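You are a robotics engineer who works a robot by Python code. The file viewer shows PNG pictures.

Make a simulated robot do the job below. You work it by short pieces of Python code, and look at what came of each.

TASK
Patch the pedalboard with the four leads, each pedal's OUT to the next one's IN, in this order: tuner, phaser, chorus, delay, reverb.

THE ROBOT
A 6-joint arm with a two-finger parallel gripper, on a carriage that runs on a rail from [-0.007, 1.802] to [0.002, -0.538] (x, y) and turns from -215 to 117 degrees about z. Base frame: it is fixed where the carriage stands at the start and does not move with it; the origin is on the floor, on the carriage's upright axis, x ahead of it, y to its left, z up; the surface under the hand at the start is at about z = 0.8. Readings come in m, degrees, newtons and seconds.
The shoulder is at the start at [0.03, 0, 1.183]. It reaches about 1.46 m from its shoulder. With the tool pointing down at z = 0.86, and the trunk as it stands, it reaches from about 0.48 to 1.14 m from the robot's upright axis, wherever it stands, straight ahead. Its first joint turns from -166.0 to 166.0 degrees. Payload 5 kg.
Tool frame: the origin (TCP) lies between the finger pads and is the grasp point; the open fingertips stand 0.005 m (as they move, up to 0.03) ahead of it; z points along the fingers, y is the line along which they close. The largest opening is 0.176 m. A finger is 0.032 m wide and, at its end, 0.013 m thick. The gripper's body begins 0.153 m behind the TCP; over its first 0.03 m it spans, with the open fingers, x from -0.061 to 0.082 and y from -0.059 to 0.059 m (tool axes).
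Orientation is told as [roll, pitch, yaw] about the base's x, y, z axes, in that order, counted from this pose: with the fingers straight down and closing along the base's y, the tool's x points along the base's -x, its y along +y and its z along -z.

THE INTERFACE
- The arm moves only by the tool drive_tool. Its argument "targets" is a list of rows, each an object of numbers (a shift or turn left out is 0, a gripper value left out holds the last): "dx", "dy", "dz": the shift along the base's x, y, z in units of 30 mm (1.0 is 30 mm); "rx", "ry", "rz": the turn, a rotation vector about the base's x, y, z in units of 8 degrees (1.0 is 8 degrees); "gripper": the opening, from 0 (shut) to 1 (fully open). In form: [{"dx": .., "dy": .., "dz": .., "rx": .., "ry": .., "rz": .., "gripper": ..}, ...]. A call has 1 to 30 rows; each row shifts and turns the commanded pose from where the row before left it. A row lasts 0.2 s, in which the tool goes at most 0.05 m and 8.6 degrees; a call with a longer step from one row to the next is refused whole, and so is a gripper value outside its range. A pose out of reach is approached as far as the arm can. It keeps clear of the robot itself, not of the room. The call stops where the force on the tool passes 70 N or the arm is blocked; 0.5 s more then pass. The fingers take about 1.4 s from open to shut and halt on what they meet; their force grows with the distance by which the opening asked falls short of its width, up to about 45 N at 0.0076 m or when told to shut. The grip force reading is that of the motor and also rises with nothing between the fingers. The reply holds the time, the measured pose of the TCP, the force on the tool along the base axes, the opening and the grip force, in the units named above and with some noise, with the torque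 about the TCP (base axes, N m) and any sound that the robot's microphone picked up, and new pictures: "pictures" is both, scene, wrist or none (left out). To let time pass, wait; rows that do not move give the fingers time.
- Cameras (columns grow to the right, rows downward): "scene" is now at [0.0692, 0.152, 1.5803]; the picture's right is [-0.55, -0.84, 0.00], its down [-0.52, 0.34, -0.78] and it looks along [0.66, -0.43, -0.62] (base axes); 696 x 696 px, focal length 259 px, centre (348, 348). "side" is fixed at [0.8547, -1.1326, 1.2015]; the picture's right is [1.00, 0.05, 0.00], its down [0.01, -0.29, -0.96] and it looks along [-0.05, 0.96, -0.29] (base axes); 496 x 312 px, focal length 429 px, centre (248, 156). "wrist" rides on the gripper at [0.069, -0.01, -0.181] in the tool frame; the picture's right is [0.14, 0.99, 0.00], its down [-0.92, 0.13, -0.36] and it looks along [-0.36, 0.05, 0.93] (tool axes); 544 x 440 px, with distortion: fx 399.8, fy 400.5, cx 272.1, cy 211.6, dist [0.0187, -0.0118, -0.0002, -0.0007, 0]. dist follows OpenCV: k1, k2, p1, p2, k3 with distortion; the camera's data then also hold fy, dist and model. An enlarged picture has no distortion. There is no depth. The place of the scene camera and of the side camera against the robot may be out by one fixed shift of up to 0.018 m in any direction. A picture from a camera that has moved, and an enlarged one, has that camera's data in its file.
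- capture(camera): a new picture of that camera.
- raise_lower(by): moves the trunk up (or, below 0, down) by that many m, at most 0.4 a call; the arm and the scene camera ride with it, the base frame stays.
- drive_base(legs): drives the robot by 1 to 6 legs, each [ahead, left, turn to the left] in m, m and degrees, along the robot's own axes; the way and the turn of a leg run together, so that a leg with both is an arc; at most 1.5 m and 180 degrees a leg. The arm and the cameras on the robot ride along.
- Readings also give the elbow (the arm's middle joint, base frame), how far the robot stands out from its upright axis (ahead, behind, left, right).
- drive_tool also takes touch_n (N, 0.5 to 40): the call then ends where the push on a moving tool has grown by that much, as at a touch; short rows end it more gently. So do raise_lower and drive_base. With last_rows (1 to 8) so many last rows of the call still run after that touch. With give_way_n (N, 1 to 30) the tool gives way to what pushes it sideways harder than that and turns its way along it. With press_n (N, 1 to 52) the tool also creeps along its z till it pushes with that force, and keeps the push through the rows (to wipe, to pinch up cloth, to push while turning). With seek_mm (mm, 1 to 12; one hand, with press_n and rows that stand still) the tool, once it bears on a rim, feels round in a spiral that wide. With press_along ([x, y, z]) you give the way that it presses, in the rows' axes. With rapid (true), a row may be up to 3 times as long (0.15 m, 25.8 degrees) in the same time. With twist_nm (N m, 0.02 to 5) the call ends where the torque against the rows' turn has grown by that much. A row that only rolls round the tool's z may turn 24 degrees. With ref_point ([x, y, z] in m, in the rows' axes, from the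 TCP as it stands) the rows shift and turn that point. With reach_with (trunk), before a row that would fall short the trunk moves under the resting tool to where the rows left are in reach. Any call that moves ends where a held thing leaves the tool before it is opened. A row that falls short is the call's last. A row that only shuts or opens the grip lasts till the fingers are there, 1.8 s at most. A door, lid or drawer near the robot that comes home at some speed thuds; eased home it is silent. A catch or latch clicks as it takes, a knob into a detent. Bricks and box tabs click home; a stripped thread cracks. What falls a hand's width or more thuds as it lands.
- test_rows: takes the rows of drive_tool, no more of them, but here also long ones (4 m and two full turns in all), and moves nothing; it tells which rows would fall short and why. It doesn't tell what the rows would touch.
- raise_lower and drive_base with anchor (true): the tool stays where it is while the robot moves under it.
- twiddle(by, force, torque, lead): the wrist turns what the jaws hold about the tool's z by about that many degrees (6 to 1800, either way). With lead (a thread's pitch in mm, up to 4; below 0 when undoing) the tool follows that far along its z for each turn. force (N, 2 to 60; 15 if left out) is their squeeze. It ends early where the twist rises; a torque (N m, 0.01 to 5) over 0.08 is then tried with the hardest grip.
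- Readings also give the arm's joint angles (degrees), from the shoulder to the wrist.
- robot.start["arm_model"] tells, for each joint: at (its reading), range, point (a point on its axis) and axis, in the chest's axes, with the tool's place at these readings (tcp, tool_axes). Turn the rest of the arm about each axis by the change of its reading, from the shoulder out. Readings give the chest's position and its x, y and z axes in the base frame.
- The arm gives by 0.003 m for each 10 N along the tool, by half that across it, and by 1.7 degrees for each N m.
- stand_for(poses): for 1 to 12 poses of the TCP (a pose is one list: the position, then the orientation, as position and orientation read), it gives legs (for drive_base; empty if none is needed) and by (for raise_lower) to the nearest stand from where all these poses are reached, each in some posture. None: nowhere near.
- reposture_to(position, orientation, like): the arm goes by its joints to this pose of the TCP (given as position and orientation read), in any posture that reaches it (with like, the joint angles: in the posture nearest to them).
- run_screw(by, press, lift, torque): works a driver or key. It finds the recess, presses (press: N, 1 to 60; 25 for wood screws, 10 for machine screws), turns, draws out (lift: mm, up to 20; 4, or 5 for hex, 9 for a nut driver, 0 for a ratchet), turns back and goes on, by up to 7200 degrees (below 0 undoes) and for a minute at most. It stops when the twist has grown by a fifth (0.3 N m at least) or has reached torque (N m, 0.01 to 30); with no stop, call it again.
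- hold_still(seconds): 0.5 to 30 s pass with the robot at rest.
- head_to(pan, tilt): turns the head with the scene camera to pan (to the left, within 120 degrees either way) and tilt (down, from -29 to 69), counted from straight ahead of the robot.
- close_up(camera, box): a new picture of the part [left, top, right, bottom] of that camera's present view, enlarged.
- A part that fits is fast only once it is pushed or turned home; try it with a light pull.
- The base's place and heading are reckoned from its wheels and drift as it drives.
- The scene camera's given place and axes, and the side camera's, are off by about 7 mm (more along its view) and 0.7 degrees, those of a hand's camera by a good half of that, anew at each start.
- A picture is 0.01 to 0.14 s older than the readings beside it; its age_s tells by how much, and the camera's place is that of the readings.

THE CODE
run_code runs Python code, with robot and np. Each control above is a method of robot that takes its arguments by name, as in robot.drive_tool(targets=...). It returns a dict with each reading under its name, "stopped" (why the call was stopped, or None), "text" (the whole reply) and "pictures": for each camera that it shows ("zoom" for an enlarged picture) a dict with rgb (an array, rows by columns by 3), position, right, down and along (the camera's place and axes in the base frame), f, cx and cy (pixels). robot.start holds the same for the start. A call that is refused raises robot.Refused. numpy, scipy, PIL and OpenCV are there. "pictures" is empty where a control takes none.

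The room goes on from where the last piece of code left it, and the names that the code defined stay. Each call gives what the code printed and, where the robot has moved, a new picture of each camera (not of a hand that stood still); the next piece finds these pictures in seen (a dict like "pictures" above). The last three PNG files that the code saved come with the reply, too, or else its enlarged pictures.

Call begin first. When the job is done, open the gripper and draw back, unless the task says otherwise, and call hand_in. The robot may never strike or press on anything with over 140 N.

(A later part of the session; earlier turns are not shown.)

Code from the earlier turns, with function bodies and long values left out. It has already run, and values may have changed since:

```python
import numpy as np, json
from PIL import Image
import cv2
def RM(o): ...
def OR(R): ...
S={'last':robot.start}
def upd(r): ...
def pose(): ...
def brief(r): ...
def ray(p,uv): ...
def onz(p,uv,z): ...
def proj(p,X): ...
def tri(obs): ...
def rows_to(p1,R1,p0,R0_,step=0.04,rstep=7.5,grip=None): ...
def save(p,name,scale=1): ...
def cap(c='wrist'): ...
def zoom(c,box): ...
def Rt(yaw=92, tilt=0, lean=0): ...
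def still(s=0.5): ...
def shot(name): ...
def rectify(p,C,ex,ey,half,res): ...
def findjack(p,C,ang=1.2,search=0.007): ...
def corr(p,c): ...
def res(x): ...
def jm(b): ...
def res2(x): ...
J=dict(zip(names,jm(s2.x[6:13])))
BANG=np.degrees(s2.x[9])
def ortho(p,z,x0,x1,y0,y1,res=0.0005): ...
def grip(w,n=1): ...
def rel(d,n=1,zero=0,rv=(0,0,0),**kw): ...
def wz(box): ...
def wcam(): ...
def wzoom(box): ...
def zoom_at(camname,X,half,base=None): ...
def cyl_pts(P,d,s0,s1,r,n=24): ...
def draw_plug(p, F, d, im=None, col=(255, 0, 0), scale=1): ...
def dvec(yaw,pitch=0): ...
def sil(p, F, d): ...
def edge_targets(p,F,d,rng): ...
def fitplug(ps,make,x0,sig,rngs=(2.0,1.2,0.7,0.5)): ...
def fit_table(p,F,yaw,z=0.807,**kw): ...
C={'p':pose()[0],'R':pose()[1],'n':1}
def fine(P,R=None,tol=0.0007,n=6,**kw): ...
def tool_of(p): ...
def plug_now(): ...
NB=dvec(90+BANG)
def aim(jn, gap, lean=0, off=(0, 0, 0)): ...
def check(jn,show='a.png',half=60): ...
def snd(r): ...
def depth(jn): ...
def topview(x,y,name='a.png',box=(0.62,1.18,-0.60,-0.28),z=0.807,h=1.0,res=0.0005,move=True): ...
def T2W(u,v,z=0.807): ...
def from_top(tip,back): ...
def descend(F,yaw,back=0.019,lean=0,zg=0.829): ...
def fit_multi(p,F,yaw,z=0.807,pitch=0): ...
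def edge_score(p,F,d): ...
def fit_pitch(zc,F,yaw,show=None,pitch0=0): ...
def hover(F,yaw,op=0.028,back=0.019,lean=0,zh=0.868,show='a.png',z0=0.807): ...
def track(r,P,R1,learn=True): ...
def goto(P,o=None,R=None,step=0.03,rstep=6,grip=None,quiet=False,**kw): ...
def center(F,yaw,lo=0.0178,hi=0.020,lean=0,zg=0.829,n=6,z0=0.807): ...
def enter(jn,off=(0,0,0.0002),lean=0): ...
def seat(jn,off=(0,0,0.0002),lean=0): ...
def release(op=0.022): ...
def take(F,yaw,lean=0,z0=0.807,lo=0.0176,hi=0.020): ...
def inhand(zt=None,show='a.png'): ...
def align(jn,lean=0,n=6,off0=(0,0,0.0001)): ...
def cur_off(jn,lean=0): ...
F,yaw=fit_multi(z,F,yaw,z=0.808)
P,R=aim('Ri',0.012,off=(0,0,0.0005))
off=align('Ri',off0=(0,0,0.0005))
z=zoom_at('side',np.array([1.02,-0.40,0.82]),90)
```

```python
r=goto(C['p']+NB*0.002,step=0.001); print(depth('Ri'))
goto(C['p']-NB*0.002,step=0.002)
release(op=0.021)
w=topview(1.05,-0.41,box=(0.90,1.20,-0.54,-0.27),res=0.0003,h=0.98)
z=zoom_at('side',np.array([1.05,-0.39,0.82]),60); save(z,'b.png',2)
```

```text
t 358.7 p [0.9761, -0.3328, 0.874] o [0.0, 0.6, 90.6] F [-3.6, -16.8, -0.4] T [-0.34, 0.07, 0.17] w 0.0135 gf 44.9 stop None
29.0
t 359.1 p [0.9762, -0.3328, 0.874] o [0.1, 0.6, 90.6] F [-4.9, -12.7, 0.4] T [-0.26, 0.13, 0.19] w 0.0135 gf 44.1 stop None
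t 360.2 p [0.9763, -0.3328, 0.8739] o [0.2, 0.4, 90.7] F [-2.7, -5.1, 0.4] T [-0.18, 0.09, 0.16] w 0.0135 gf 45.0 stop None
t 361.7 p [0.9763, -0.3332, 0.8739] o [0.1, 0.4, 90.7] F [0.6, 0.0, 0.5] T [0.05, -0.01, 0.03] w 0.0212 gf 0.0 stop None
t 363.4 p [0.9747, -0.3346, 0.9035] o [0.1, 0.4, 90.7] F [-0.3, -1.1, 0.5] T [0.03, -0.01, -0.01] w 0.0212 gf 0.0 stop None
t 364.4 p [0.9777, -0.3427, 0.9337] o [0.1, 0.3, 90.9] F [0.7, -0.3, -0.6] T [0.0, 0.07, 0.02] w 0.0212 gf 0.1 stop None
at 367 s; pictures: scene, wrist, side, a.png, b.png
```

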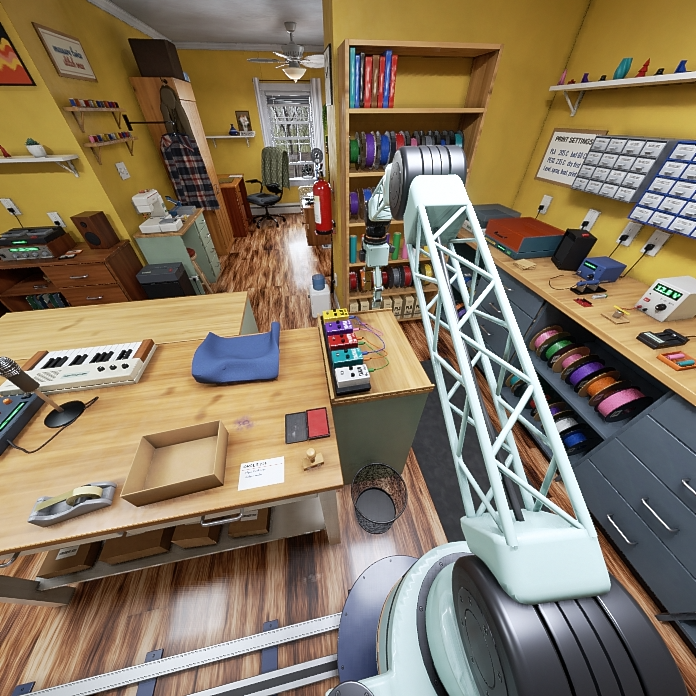

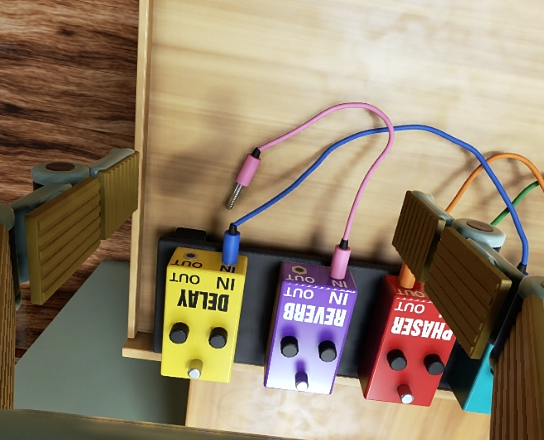

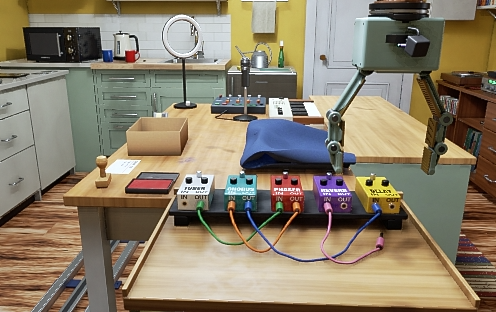

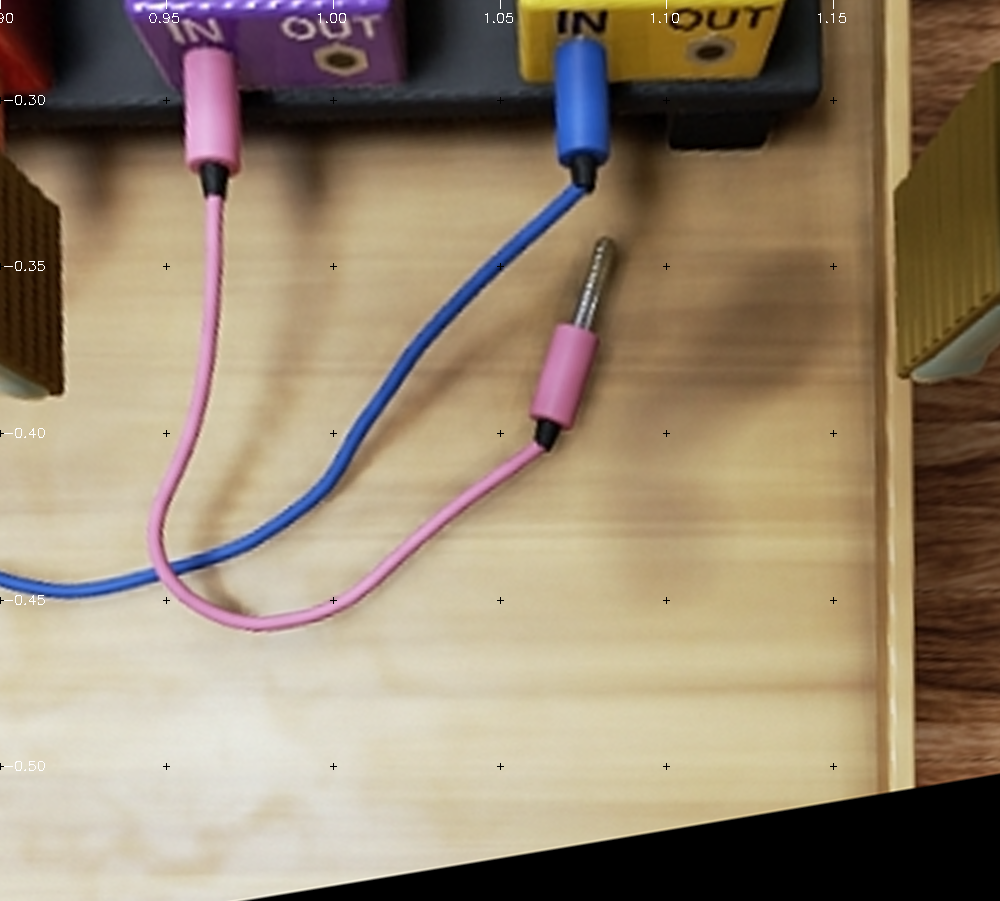

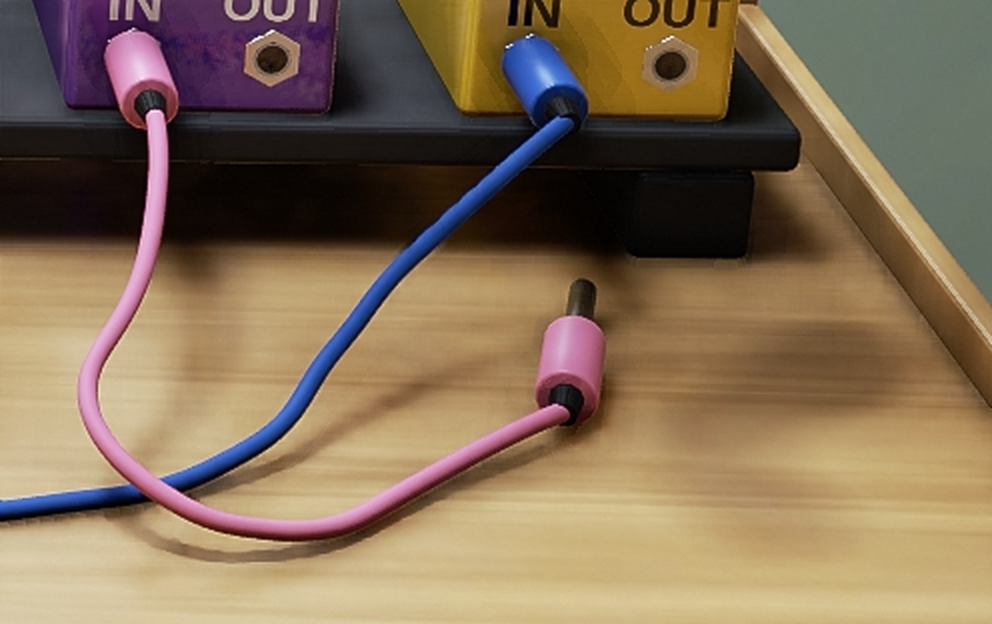

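```python
F,yaw=from_top((607,237),(550,423)); print(F,yaw)
z=zoom_at('wrist',F,50); F,yaw=fit_multi(z,F,yaw,z=0.8077)
G=F-0.019*dvec(yaw)
goto([G[0]+0.015,G[1]-0.025,0.93],R=Rt(yaw),grip=0.025/0.176); grip(0.025)
goto([G[0]+0.015,G[1]-0.025,0.850],step=0.015)
goto([G[0]+0.002,G[1]-0.001,0.849],step=0.004,touch_n=3)
still()
z=zoom_at('wrist',F,70); F,yaw=fit_multi(z,F,yaw,z=0.8077); Image.fromarray(draw_plug(z,F,dvec(yaw),scale=2)).save('b.png')
z=zoom_at('side',np.array([1.06,-0.38,0.83]),50); save(z,'c.png',2)
```

```text
[ 1.07345644 -0.3693053   0.807     ] 72.96223220437426
fit [ 1.0734 -0.3703 72.5395] err 0.026 score 7.4
t 368.4 p [1.0811, -0.4139, 0.9296] o [0.0, 0.0, 72.1] F [0.1, 0.5, -1.5] T [-0.01, -0.16, 0.0] w 0.0254 gf 0.6 stop None
t 368.8 p [1.0811, -0.414, 0.9295] o [-0.3, 0.0, 72.2] F [-0.3, 0.7, 0.3] T [0.01, 0.03, 0.01] w 0.0254 gf 0.1 stop None
t 370.6 p [1.0821, -0.4154, 0.8498] o [-0.2, 0.0, 72.2] F [-0.5, 0.4, -0.6] T [-0.01, 0.02, 0.01] w 0.0254 gf 0.2 stop None
t 372.6 p [1.0709, -0.3903, 0.8508] o [-0.3, 0.0, 72.2] F [1.0, 0.3, -1.3] T [-0.04, 0.01, 0.0] w 0.0254 gf 0.0 stop None
fit [ 1.0706 -0.3686 72.5278] err 0.027 score 8.34
at 373 s; pictures: scene, wrist, side, b.png, c.png
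```

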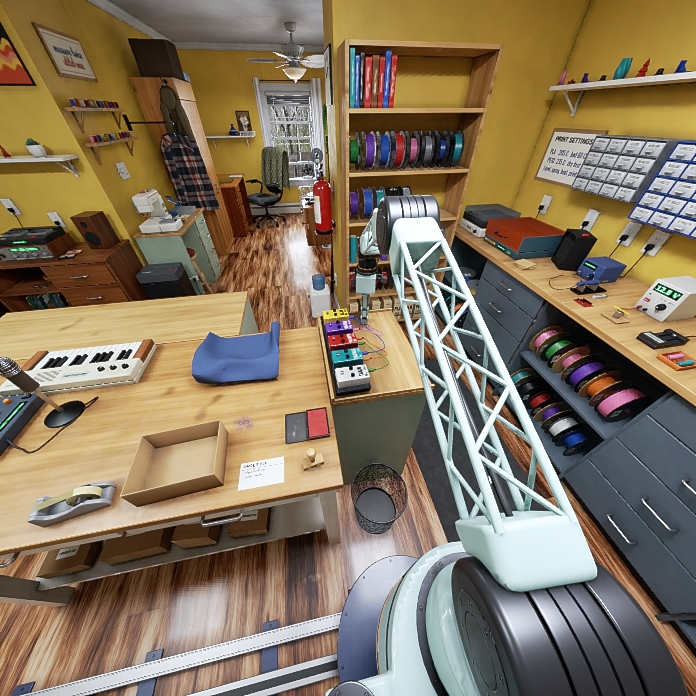

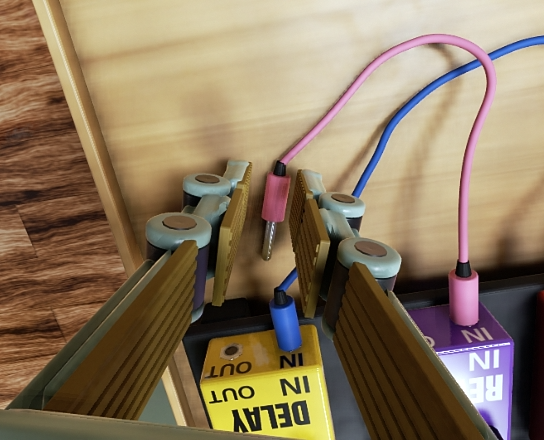

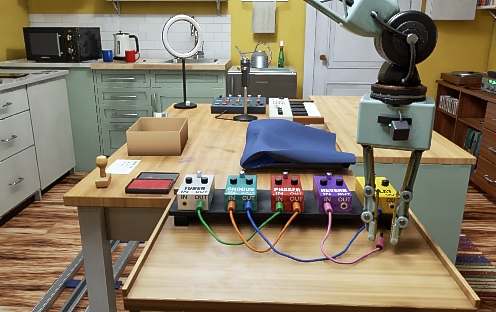

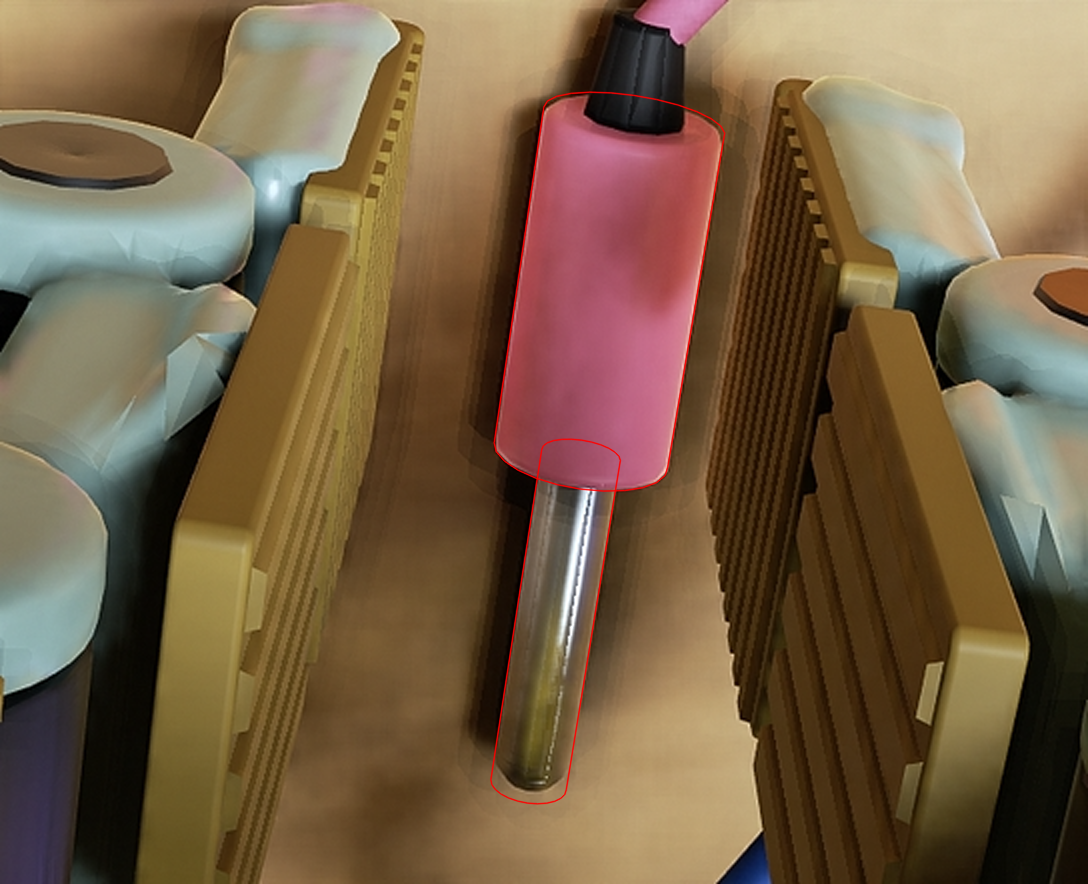

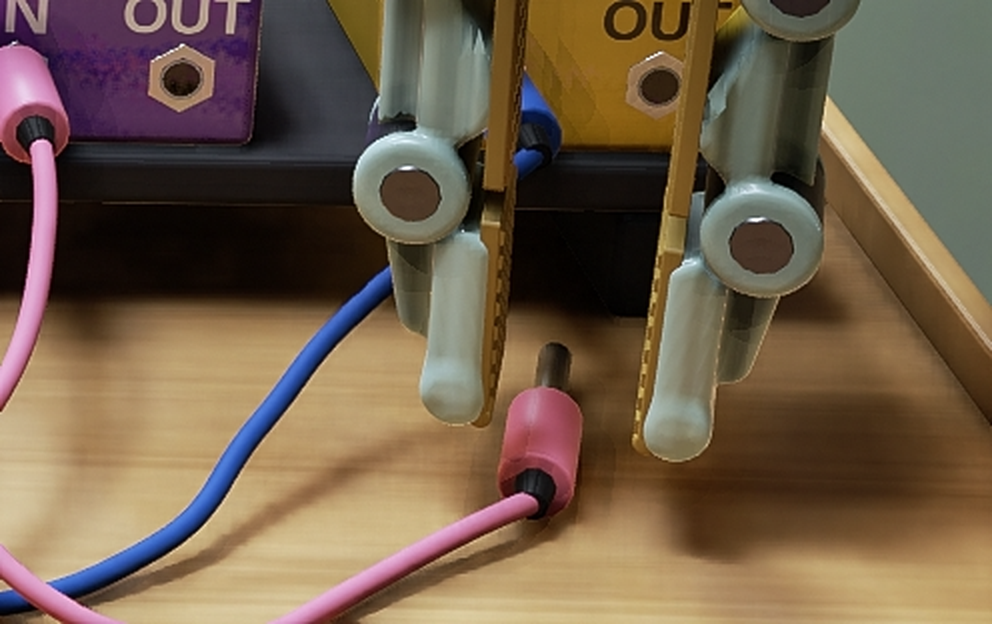

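```python
take(F,yaw,z0=0.8077)
z=zoom_at('side',np.array([1.06,-0.38,0.83]),50); save(z,'c.png',2)
```

```text
t 375.9 p [1.0651, -0.3869, 0.8295] o [-0.1, 0.1, 72.3] F [0.4, 0.7, 0.2] T [0.0, 0.01, 0.0] w 0.0254 gf 0.1 stop stopped in row 7: the force on the tool changed by as much as was asked; the commanded pose now lies on the row's line, as far along as the tool got
fit [ 1.0707 -0.3694 72.6247] err mm 0.041
F in tool mm [-17.5  -0.7  21.5] cam z 0.8285
fit [ 1.0706 -0.3697 72.6124] err mm 0.046
  F in tool [-17.2  -0.8  20.8] z 0.8285
fit [ 1.0722 -0.3699 72.5531] err mm 0.025
  F in tool [-18.8   0.   22. ] z 0.8297
t 377.7 p [1.0658, -0.3866, 0.829] o [0.0, -0.1, 72.8] F [0.3, 1.4, -0.5] T [0.0, -0.02, 0.01] w 0.0137 gf 44.6 stop None
zt 0.021983279038463643 0.021299999999999986
in hand F mm [-18.66   1.36  21.71] yaw 0.14 err 0.105
at 378 s; pictures: scene, wrist, side, a.png, c.png
```

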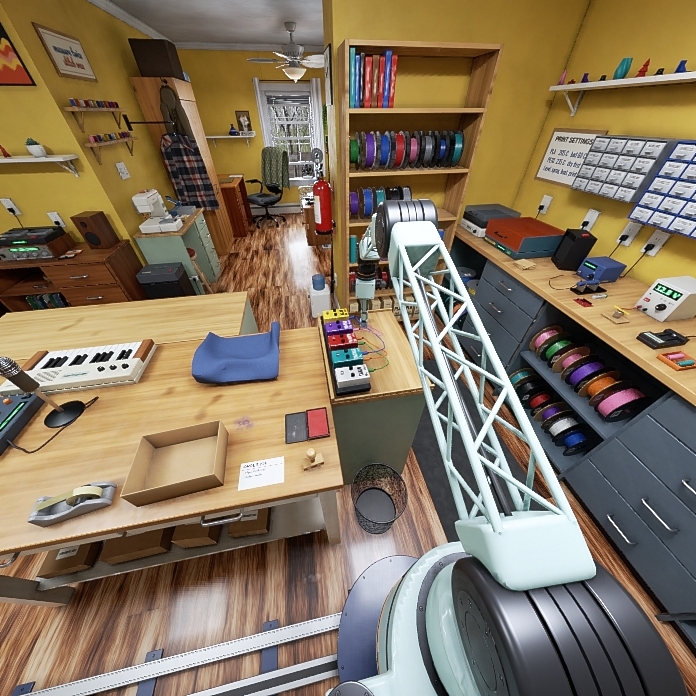

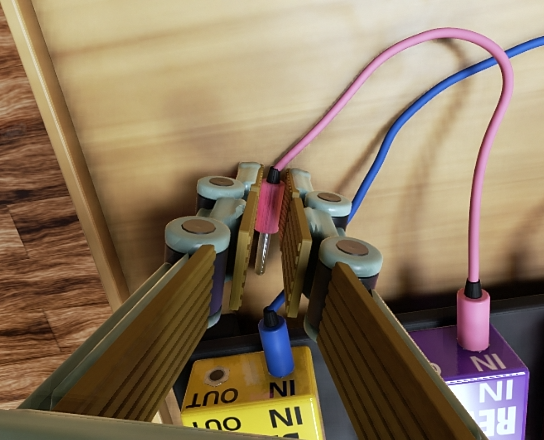

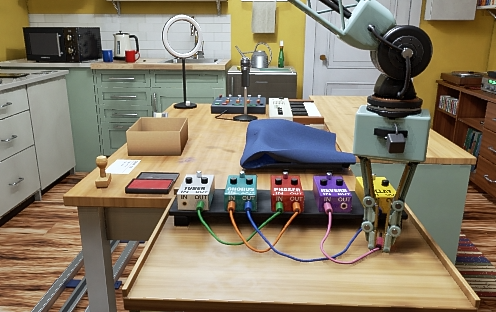

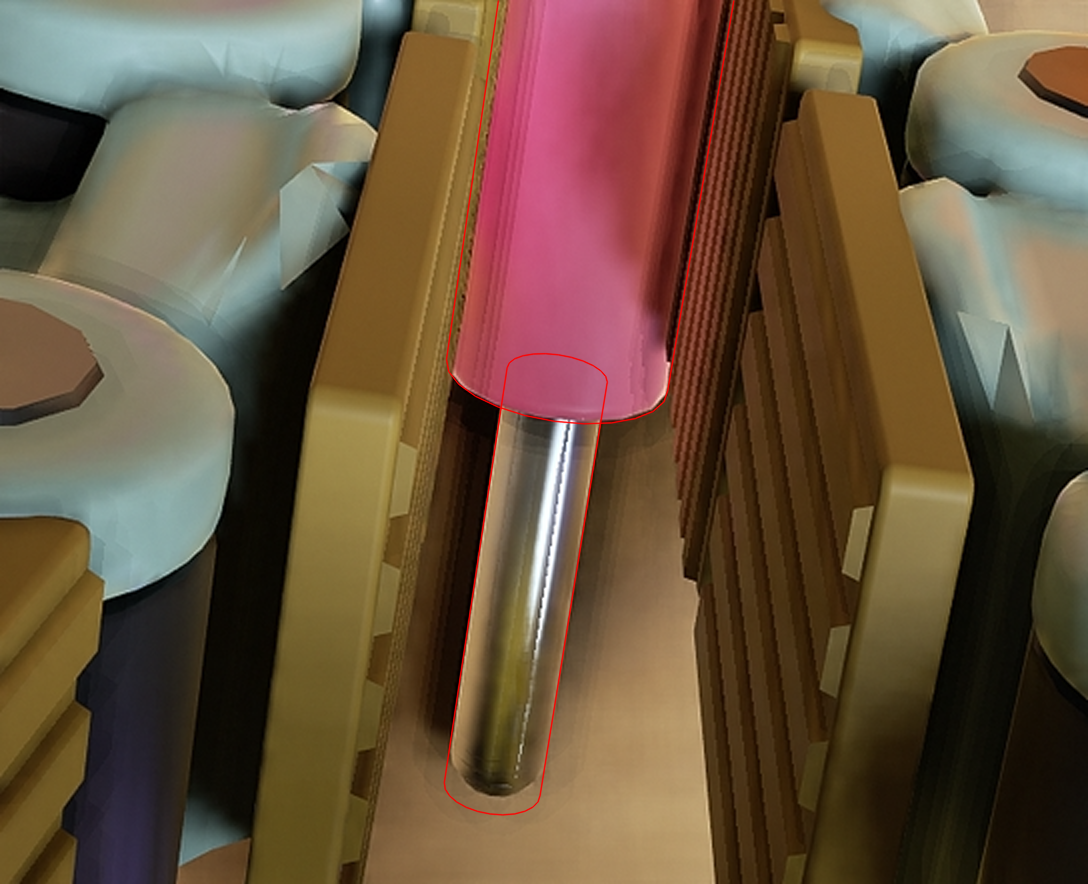

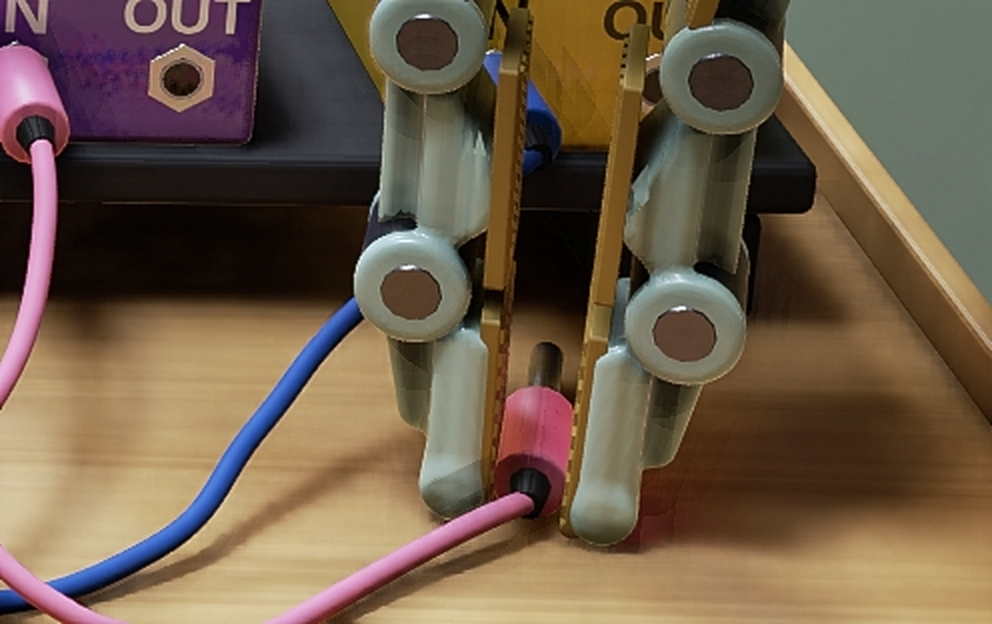

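```python
goto(C['p']+[0.012,-0.002,0.010],step=0.005)
P,R=aim('Do',0.022); goto([P[0],P[1],0.846],R=R,step=0.006,rstep=2,touch_n=5)
P,R=aim('Do',0.012,off=(0,0,0.0005)); goto(P,R=R,step=0.006,rstep=2,touch_n=5)
inhand(show=None)
off=align('Do',off0=(0,0,0.0005)); print(off); check('Do')
z=zoom_at('side',np.array([1.05,-0.39,0.83]),70); save(z,'b.png',2)
print(S['last']['joint angles'])
```

```text
t 379.0 p [1.078, -0.3902, 0.8401] o [0.0, -0.1, 72.8] F [0.7, 0.8, 0.1] T [0.01, -0.04, 0.01] w 0.0137 gf 44.5 stop None
t 381.6 p [1.1073, -0.3784, 0.8448] o [0.3, 0.1, 91.3] F [0.0, 0.9, -0.3] T [0.03, -0.02, 0.01] w 0.0137 gf 44.4 stop None
t 383.4 p [1.1083, -0.3704, 0.8755] o [0.3, 0.1, 91.3] F [0.6, 0.3, -0.9] T [-0.01, 0.07, 0.04] w 0.0137 gf 45.0 stop None
in hand F mm [-18.56   1.29  21.71] yaw 0.15 err 0.041
jack seen - model mm [-0.2 -0.  -0.2] corr 0.82 | tip - model jack (side,along,up) [-0.9 -3.6 -1. ] | tip side vs seen -0.7
   side -0.7 up -0.5
[0.     0.     0.0005]
jack seen - model mm [-0.2 -0.  -0.2] corr 0.82 | tip - model jack (side,along,up) [-0.9 -3.6 -1. ] | tip side vs seen -0.7
[1.8, 71.0, 0.0, 42.3, -0.2, 66.9, -92.9]
at 385 s; pictures: scene, wrist, side, a.png, b.png
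```

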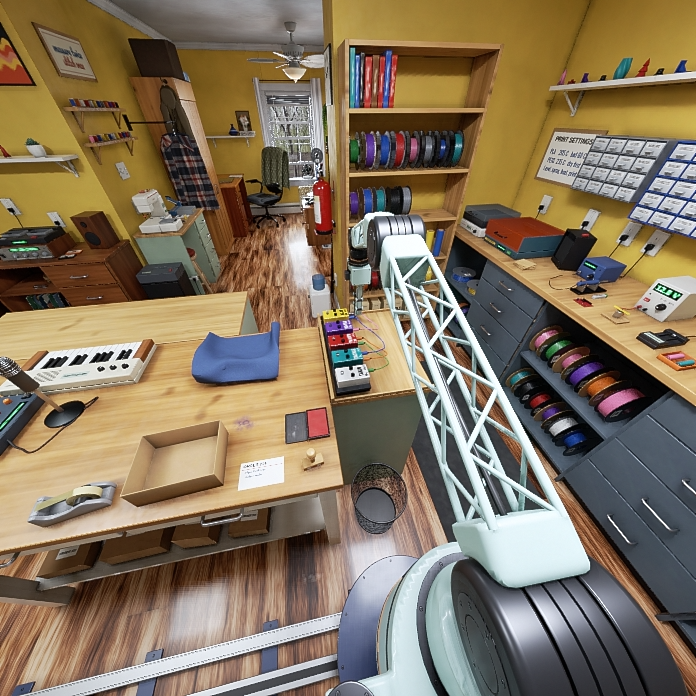

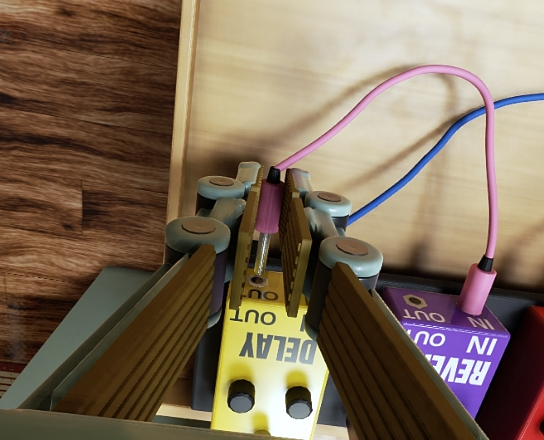

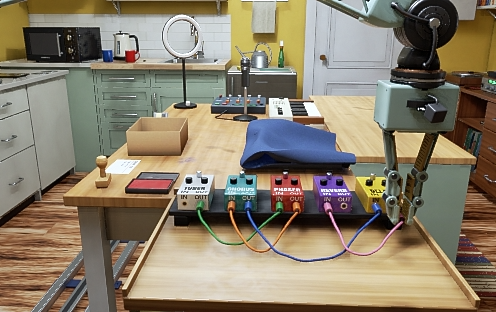

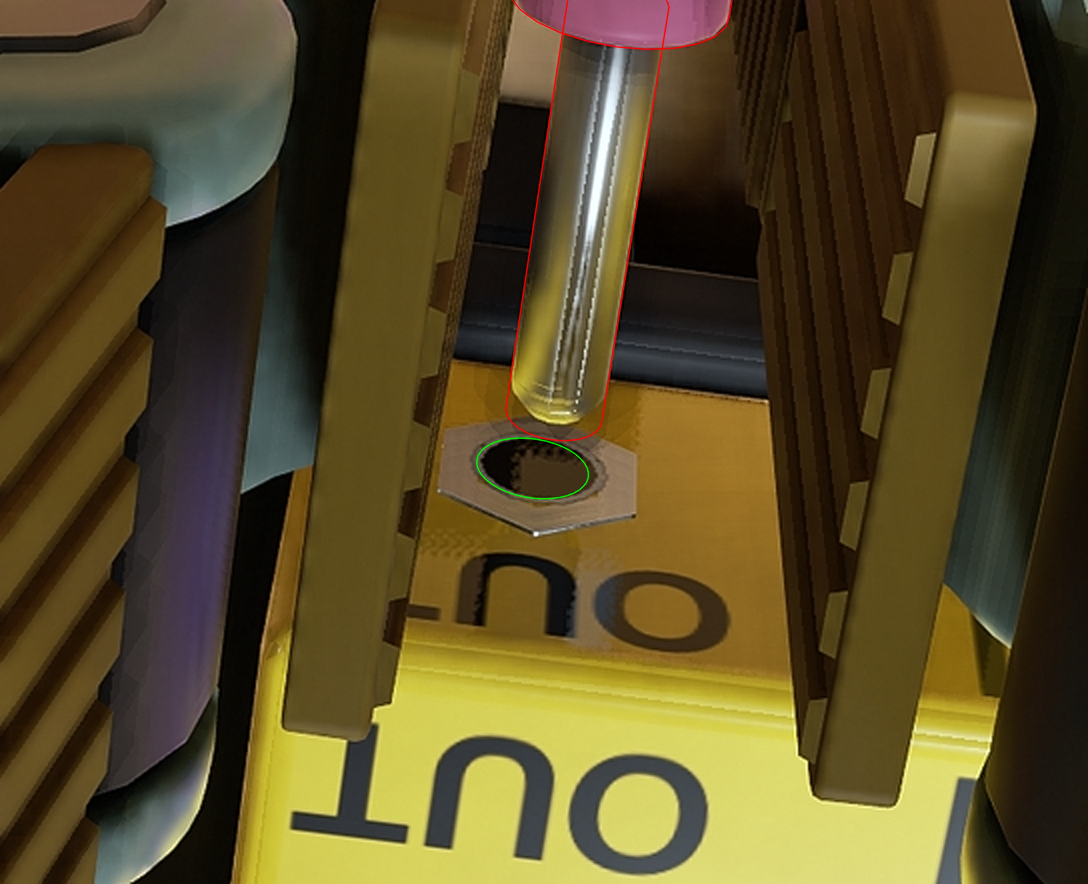

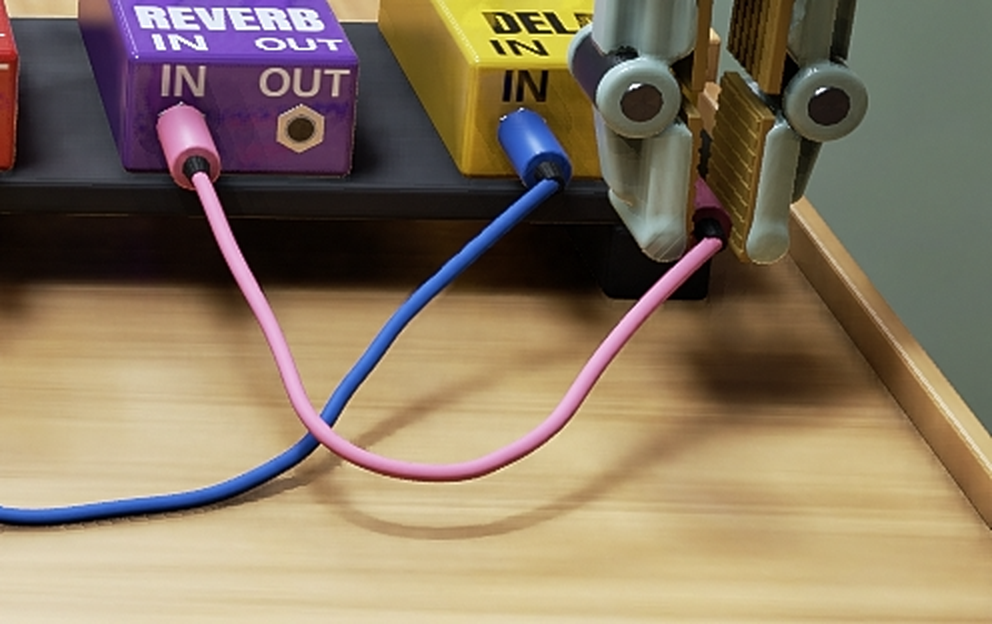

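```python
off=off+np.array([0.0003,0,0.0001])
if enter('Do',off):
    print('snap',seat('Do',off))
check('Do')
```

```text
t 386.9 p [1.1075, -0.3475, 0.874] o [-0.2, 0.2, 91.3] F [-1.4, -1.1, 0.2] T [0.01, 0.03, 0.08] w 0.0137 gf 45.2 stop None
depth 10.3 []
t 388.7 p [1.108, -0.342, 0.8734] o [-0.1, 0.3, 91.3] F [-1.7, -3.4, -0.3] T [-0.08, 0.03, 0.11] w 0.0137 gf 44.5 stop None
depth 15.7 []
t 390.3 p [1.1075, -0.339, 0.8742] o [0.0, 0.5, 90.9] F [-4.6, -12.5, -0.2] T [-0.24, 0.08, 0.18] w 0.0137 gf 44.8 stop None
depth 18.7 []
t 391.6 p [1.1072, -0.3303, 0.8741] o [0.0, 0.4, 90.8] F [-3.8, -9.3, -0.2] T [-0.18, 0.09, 0.14] w 0.0137 gf 44.4 stop None
depth 27.4 []
t 392.2 p [1.1075, -0.3298, 0.8734] o [0.0, 0.3, 90.9] F [-4.5, -9.0, 1.8] T [-0.15, 0.08, 0.15] w 0.0137 gf 44.7 stop None
depth 27.9 ['heard: snap']
t 392.8 p [1.1071, -0.3272, 0.8735] o [0.3, 0.3, 91.2] F [-6.4, -11.8, 2.1] T [-0.16, 0.14, 0.18] w 0.0137 gf 44.4 stop None
depth 30.5 []
snap True
jack seen - model mm [ 0.4  0.  -2.2] corr 0.48 | tip - model jack (side,along,up) [ 0.6 30.3  0.7] | tip side vs seen 0.2
at 393 s; pictures: scene, wrist, side, a.png
```

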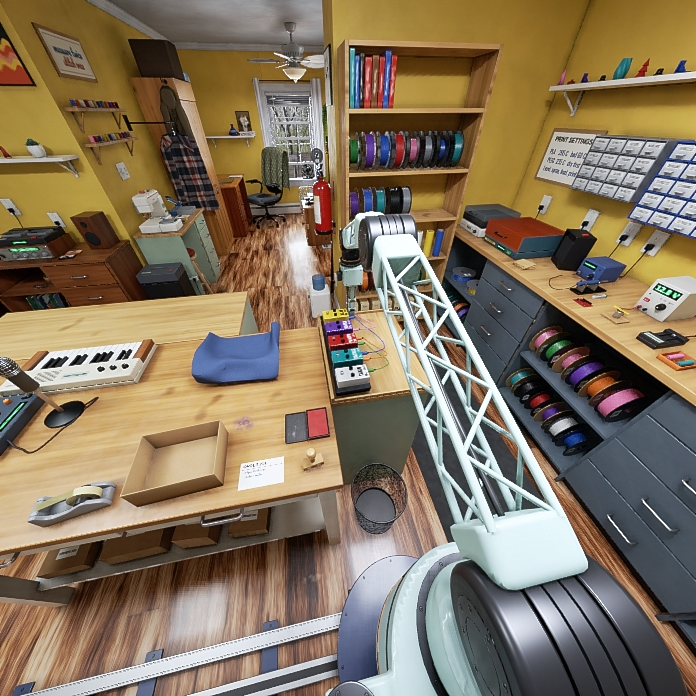

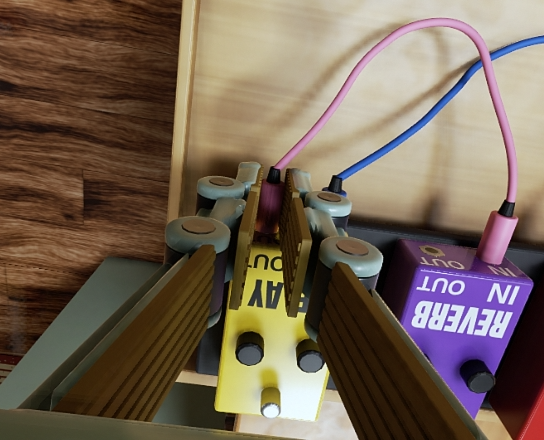

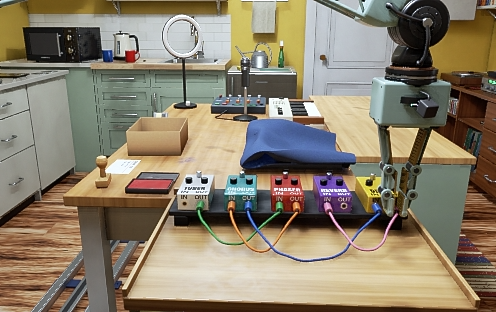

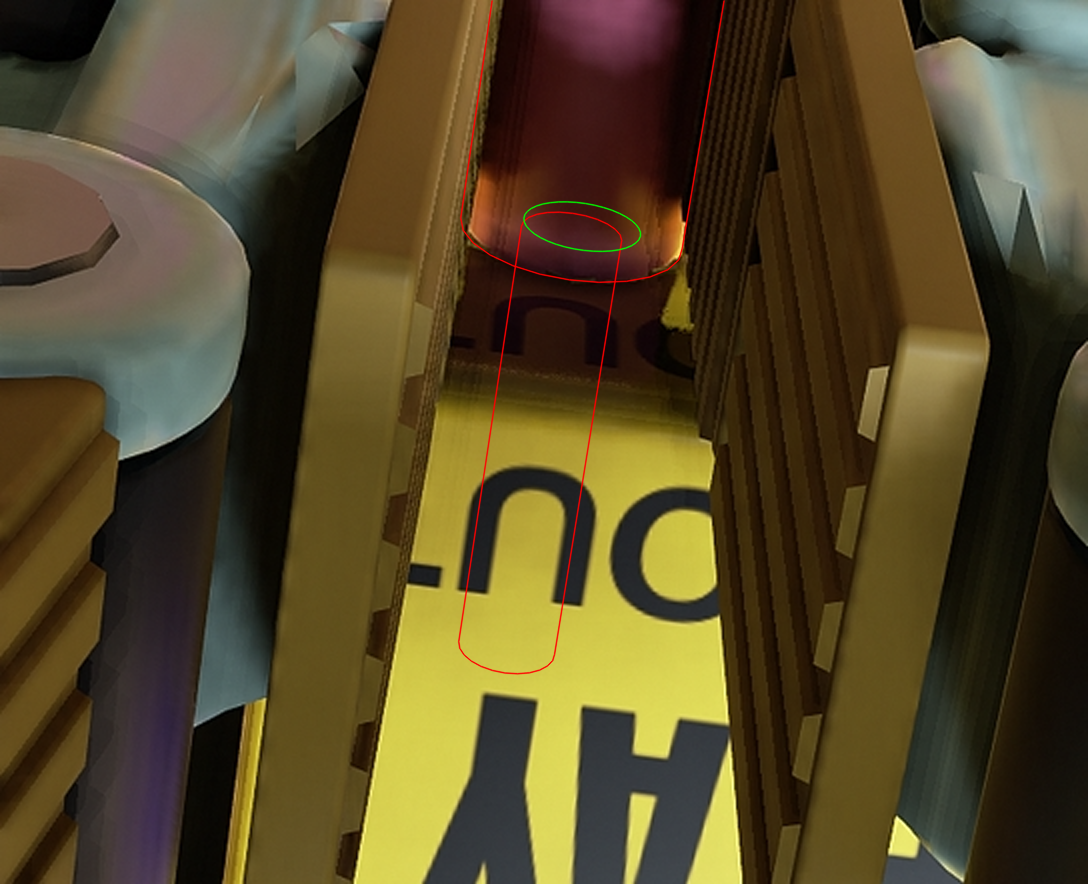

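```python
r=goto(C['p']+NB*0.0015,step=0.0015); print(depth('Do'))
goto(C['p']-NB*0.002,step=0.002)
release(op=0.020)
goto([1.05,-0.34,0.99],R=Rt(91.2),quiet=True); grip(0.176)
tiles=[]
for grp in (['Di','Do'],['Ri'],['Pi','Po'],['Ci','Co'],['To']):
    c=np.mean([J[n] for n in grp],0)
    goto([c[0]-0.008,c[1]+0.062,0.99],R=Rt(91.2),quiet=True); still()
    z=zoom_at('wrist',c-NB*0.012,50)
    im,_=rectify(z,c-NB*0.012,dvec(BANG),-NB,0.034,0.00017); im=im.copy()
    cv2.putText(im,' '.join(grp),(5,390),0,0.7,(255,255,255),2); tiles.append(im)
tiles=tiles[::-1]+[tiles[0]*0]
Image.fromarray(np.vstack([np.hstack(tiles[:3]),np.hstack(tiles[3:])])).save('a.png')
```

```text
t 393.3 p [1.107, -0.3272, 0.8735] o [0.0, 0.3, 91.0] F [-3.3, -12.1, 0.2] T [-0.17, 0.04, 0.2] w 0.0137 gf 44.1 stop None
30.5
t 393.6 p [1.107, -0.3272, 0.8735] o [0.1, 0.3, 91.0] F [-5.5, -10.2, 1.3] T [-0.15, 0.09, 0.19] w 0.0137 gf 44.7 stop None
t 394.6 p [1.1071, -0.3272, 0.8735] o [0.2, 0.3, 90.9] F [-5.7, -6.0, -1.7] T [-0.16, 0.1, 0.16] w 0.0137 gf 44.7 stop None
t 396.0 p [1.1072, -0.3268, 0.8735] o [0.2, 0.3, 90.9] F [-1.0, 0.1, -0.3] T [-0.01, 0.02, -0.01] w 0.0198 gf 0.0 stop None
t 397.8 p [1.1073, -0.3309, 0.9036] o [-0.1, -0.1, 91.0] F [0.4, -0.6, 0.1] T [0.04, -0.01, -0.01] w 0.0205 gf 0.1 stop None
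t 398.9 p [1.1084, -0.3405, 0.9331] o [-0.1, -0.1, 91.0] F [0.5, -0.6, -0.3] T [-0.01, 0.01, -0.01] w 0.0205 gf 0.0 stop None
t 401.9 p [1.05, -0.3382, 0.9909] o [-0.1, -0.1, 91.0] F [0.2, 0.1, 0.7] T [0.02, 0.01, 0.02] w 0.1761 gf 0.2 stop None
at 410 s; pictures: scene, wrist, side, a.png
```

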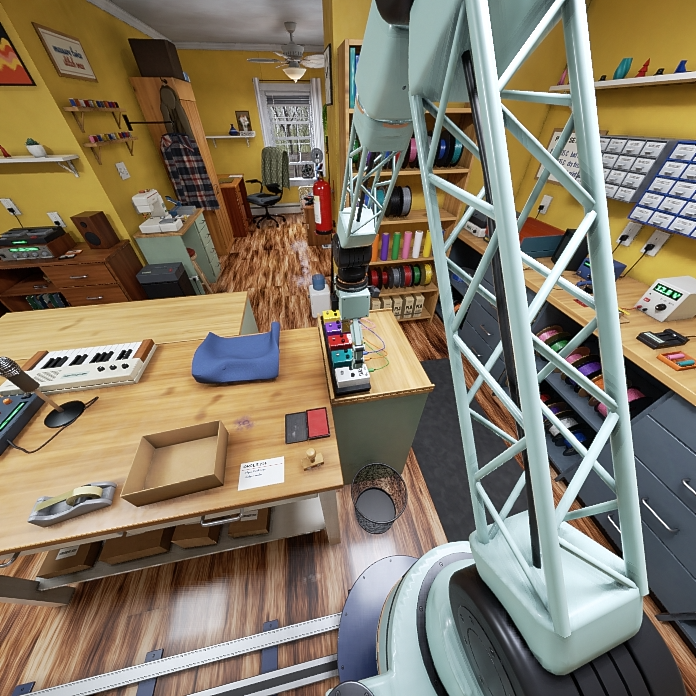

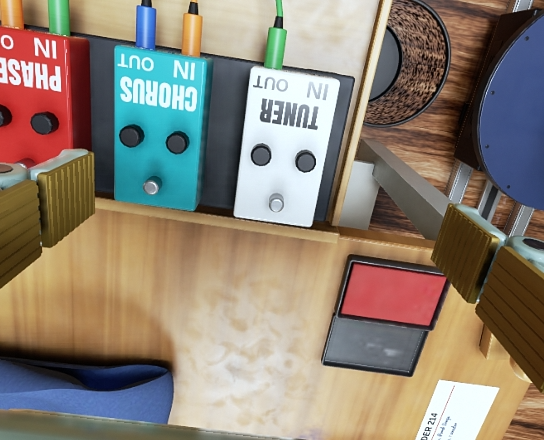

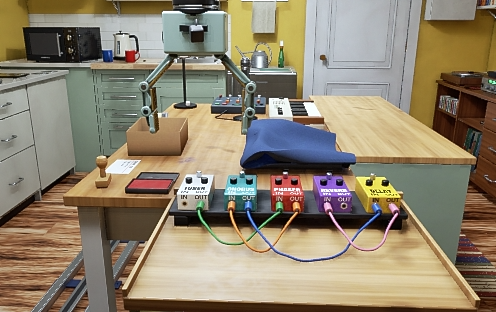

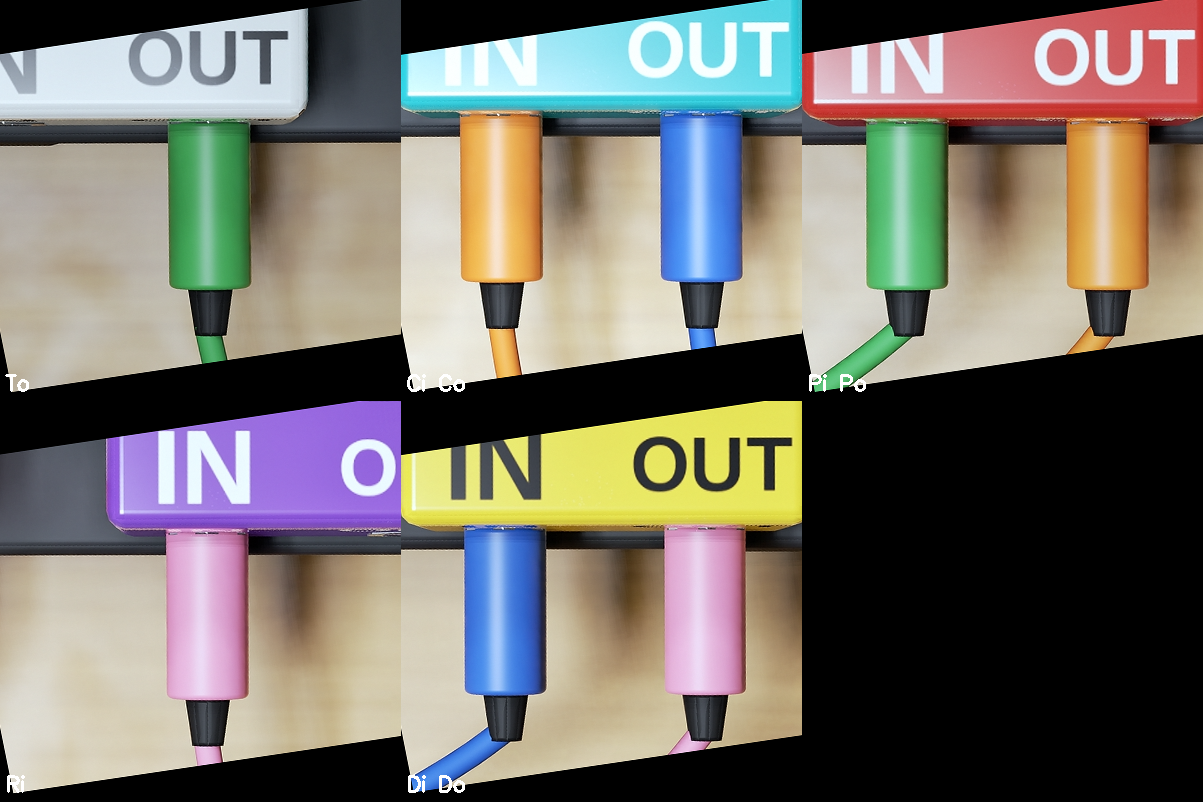

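```python
goto([0.68,-0.40,1.10],R=Rt(91.2)); r=still(5); brief(r); print(snd(r))
z=zoom('side',[160,160,420,300]); save(z,'a.png',2.5)
z=zoom('side',[165,165,305,253]); save(z,'b.png',2)
z=zoom('side',[275,168,415,256]); save(z,'c.png',2)
```

```text
t 412.3 p [0.6791, -0.3953, 1.1002] o [-0.1, -0.4, 91.2] F [-0.2, -0.2, -0.1] T [-0.06, 0.04, 0.01] w 0.1761 gf 0.1 stop None
t 417.3 p [0.679, -0.3952, 1.1002] o [0.1, -0.1, 91.0] F [-1.0, -0.6, 0.3] T [0.0, 0.0, -0.02] w 0.1761 gf 0.0 stop None
[]
at 417 s; pictures: scene, wrist, side, a.png, b.png, c.png
```

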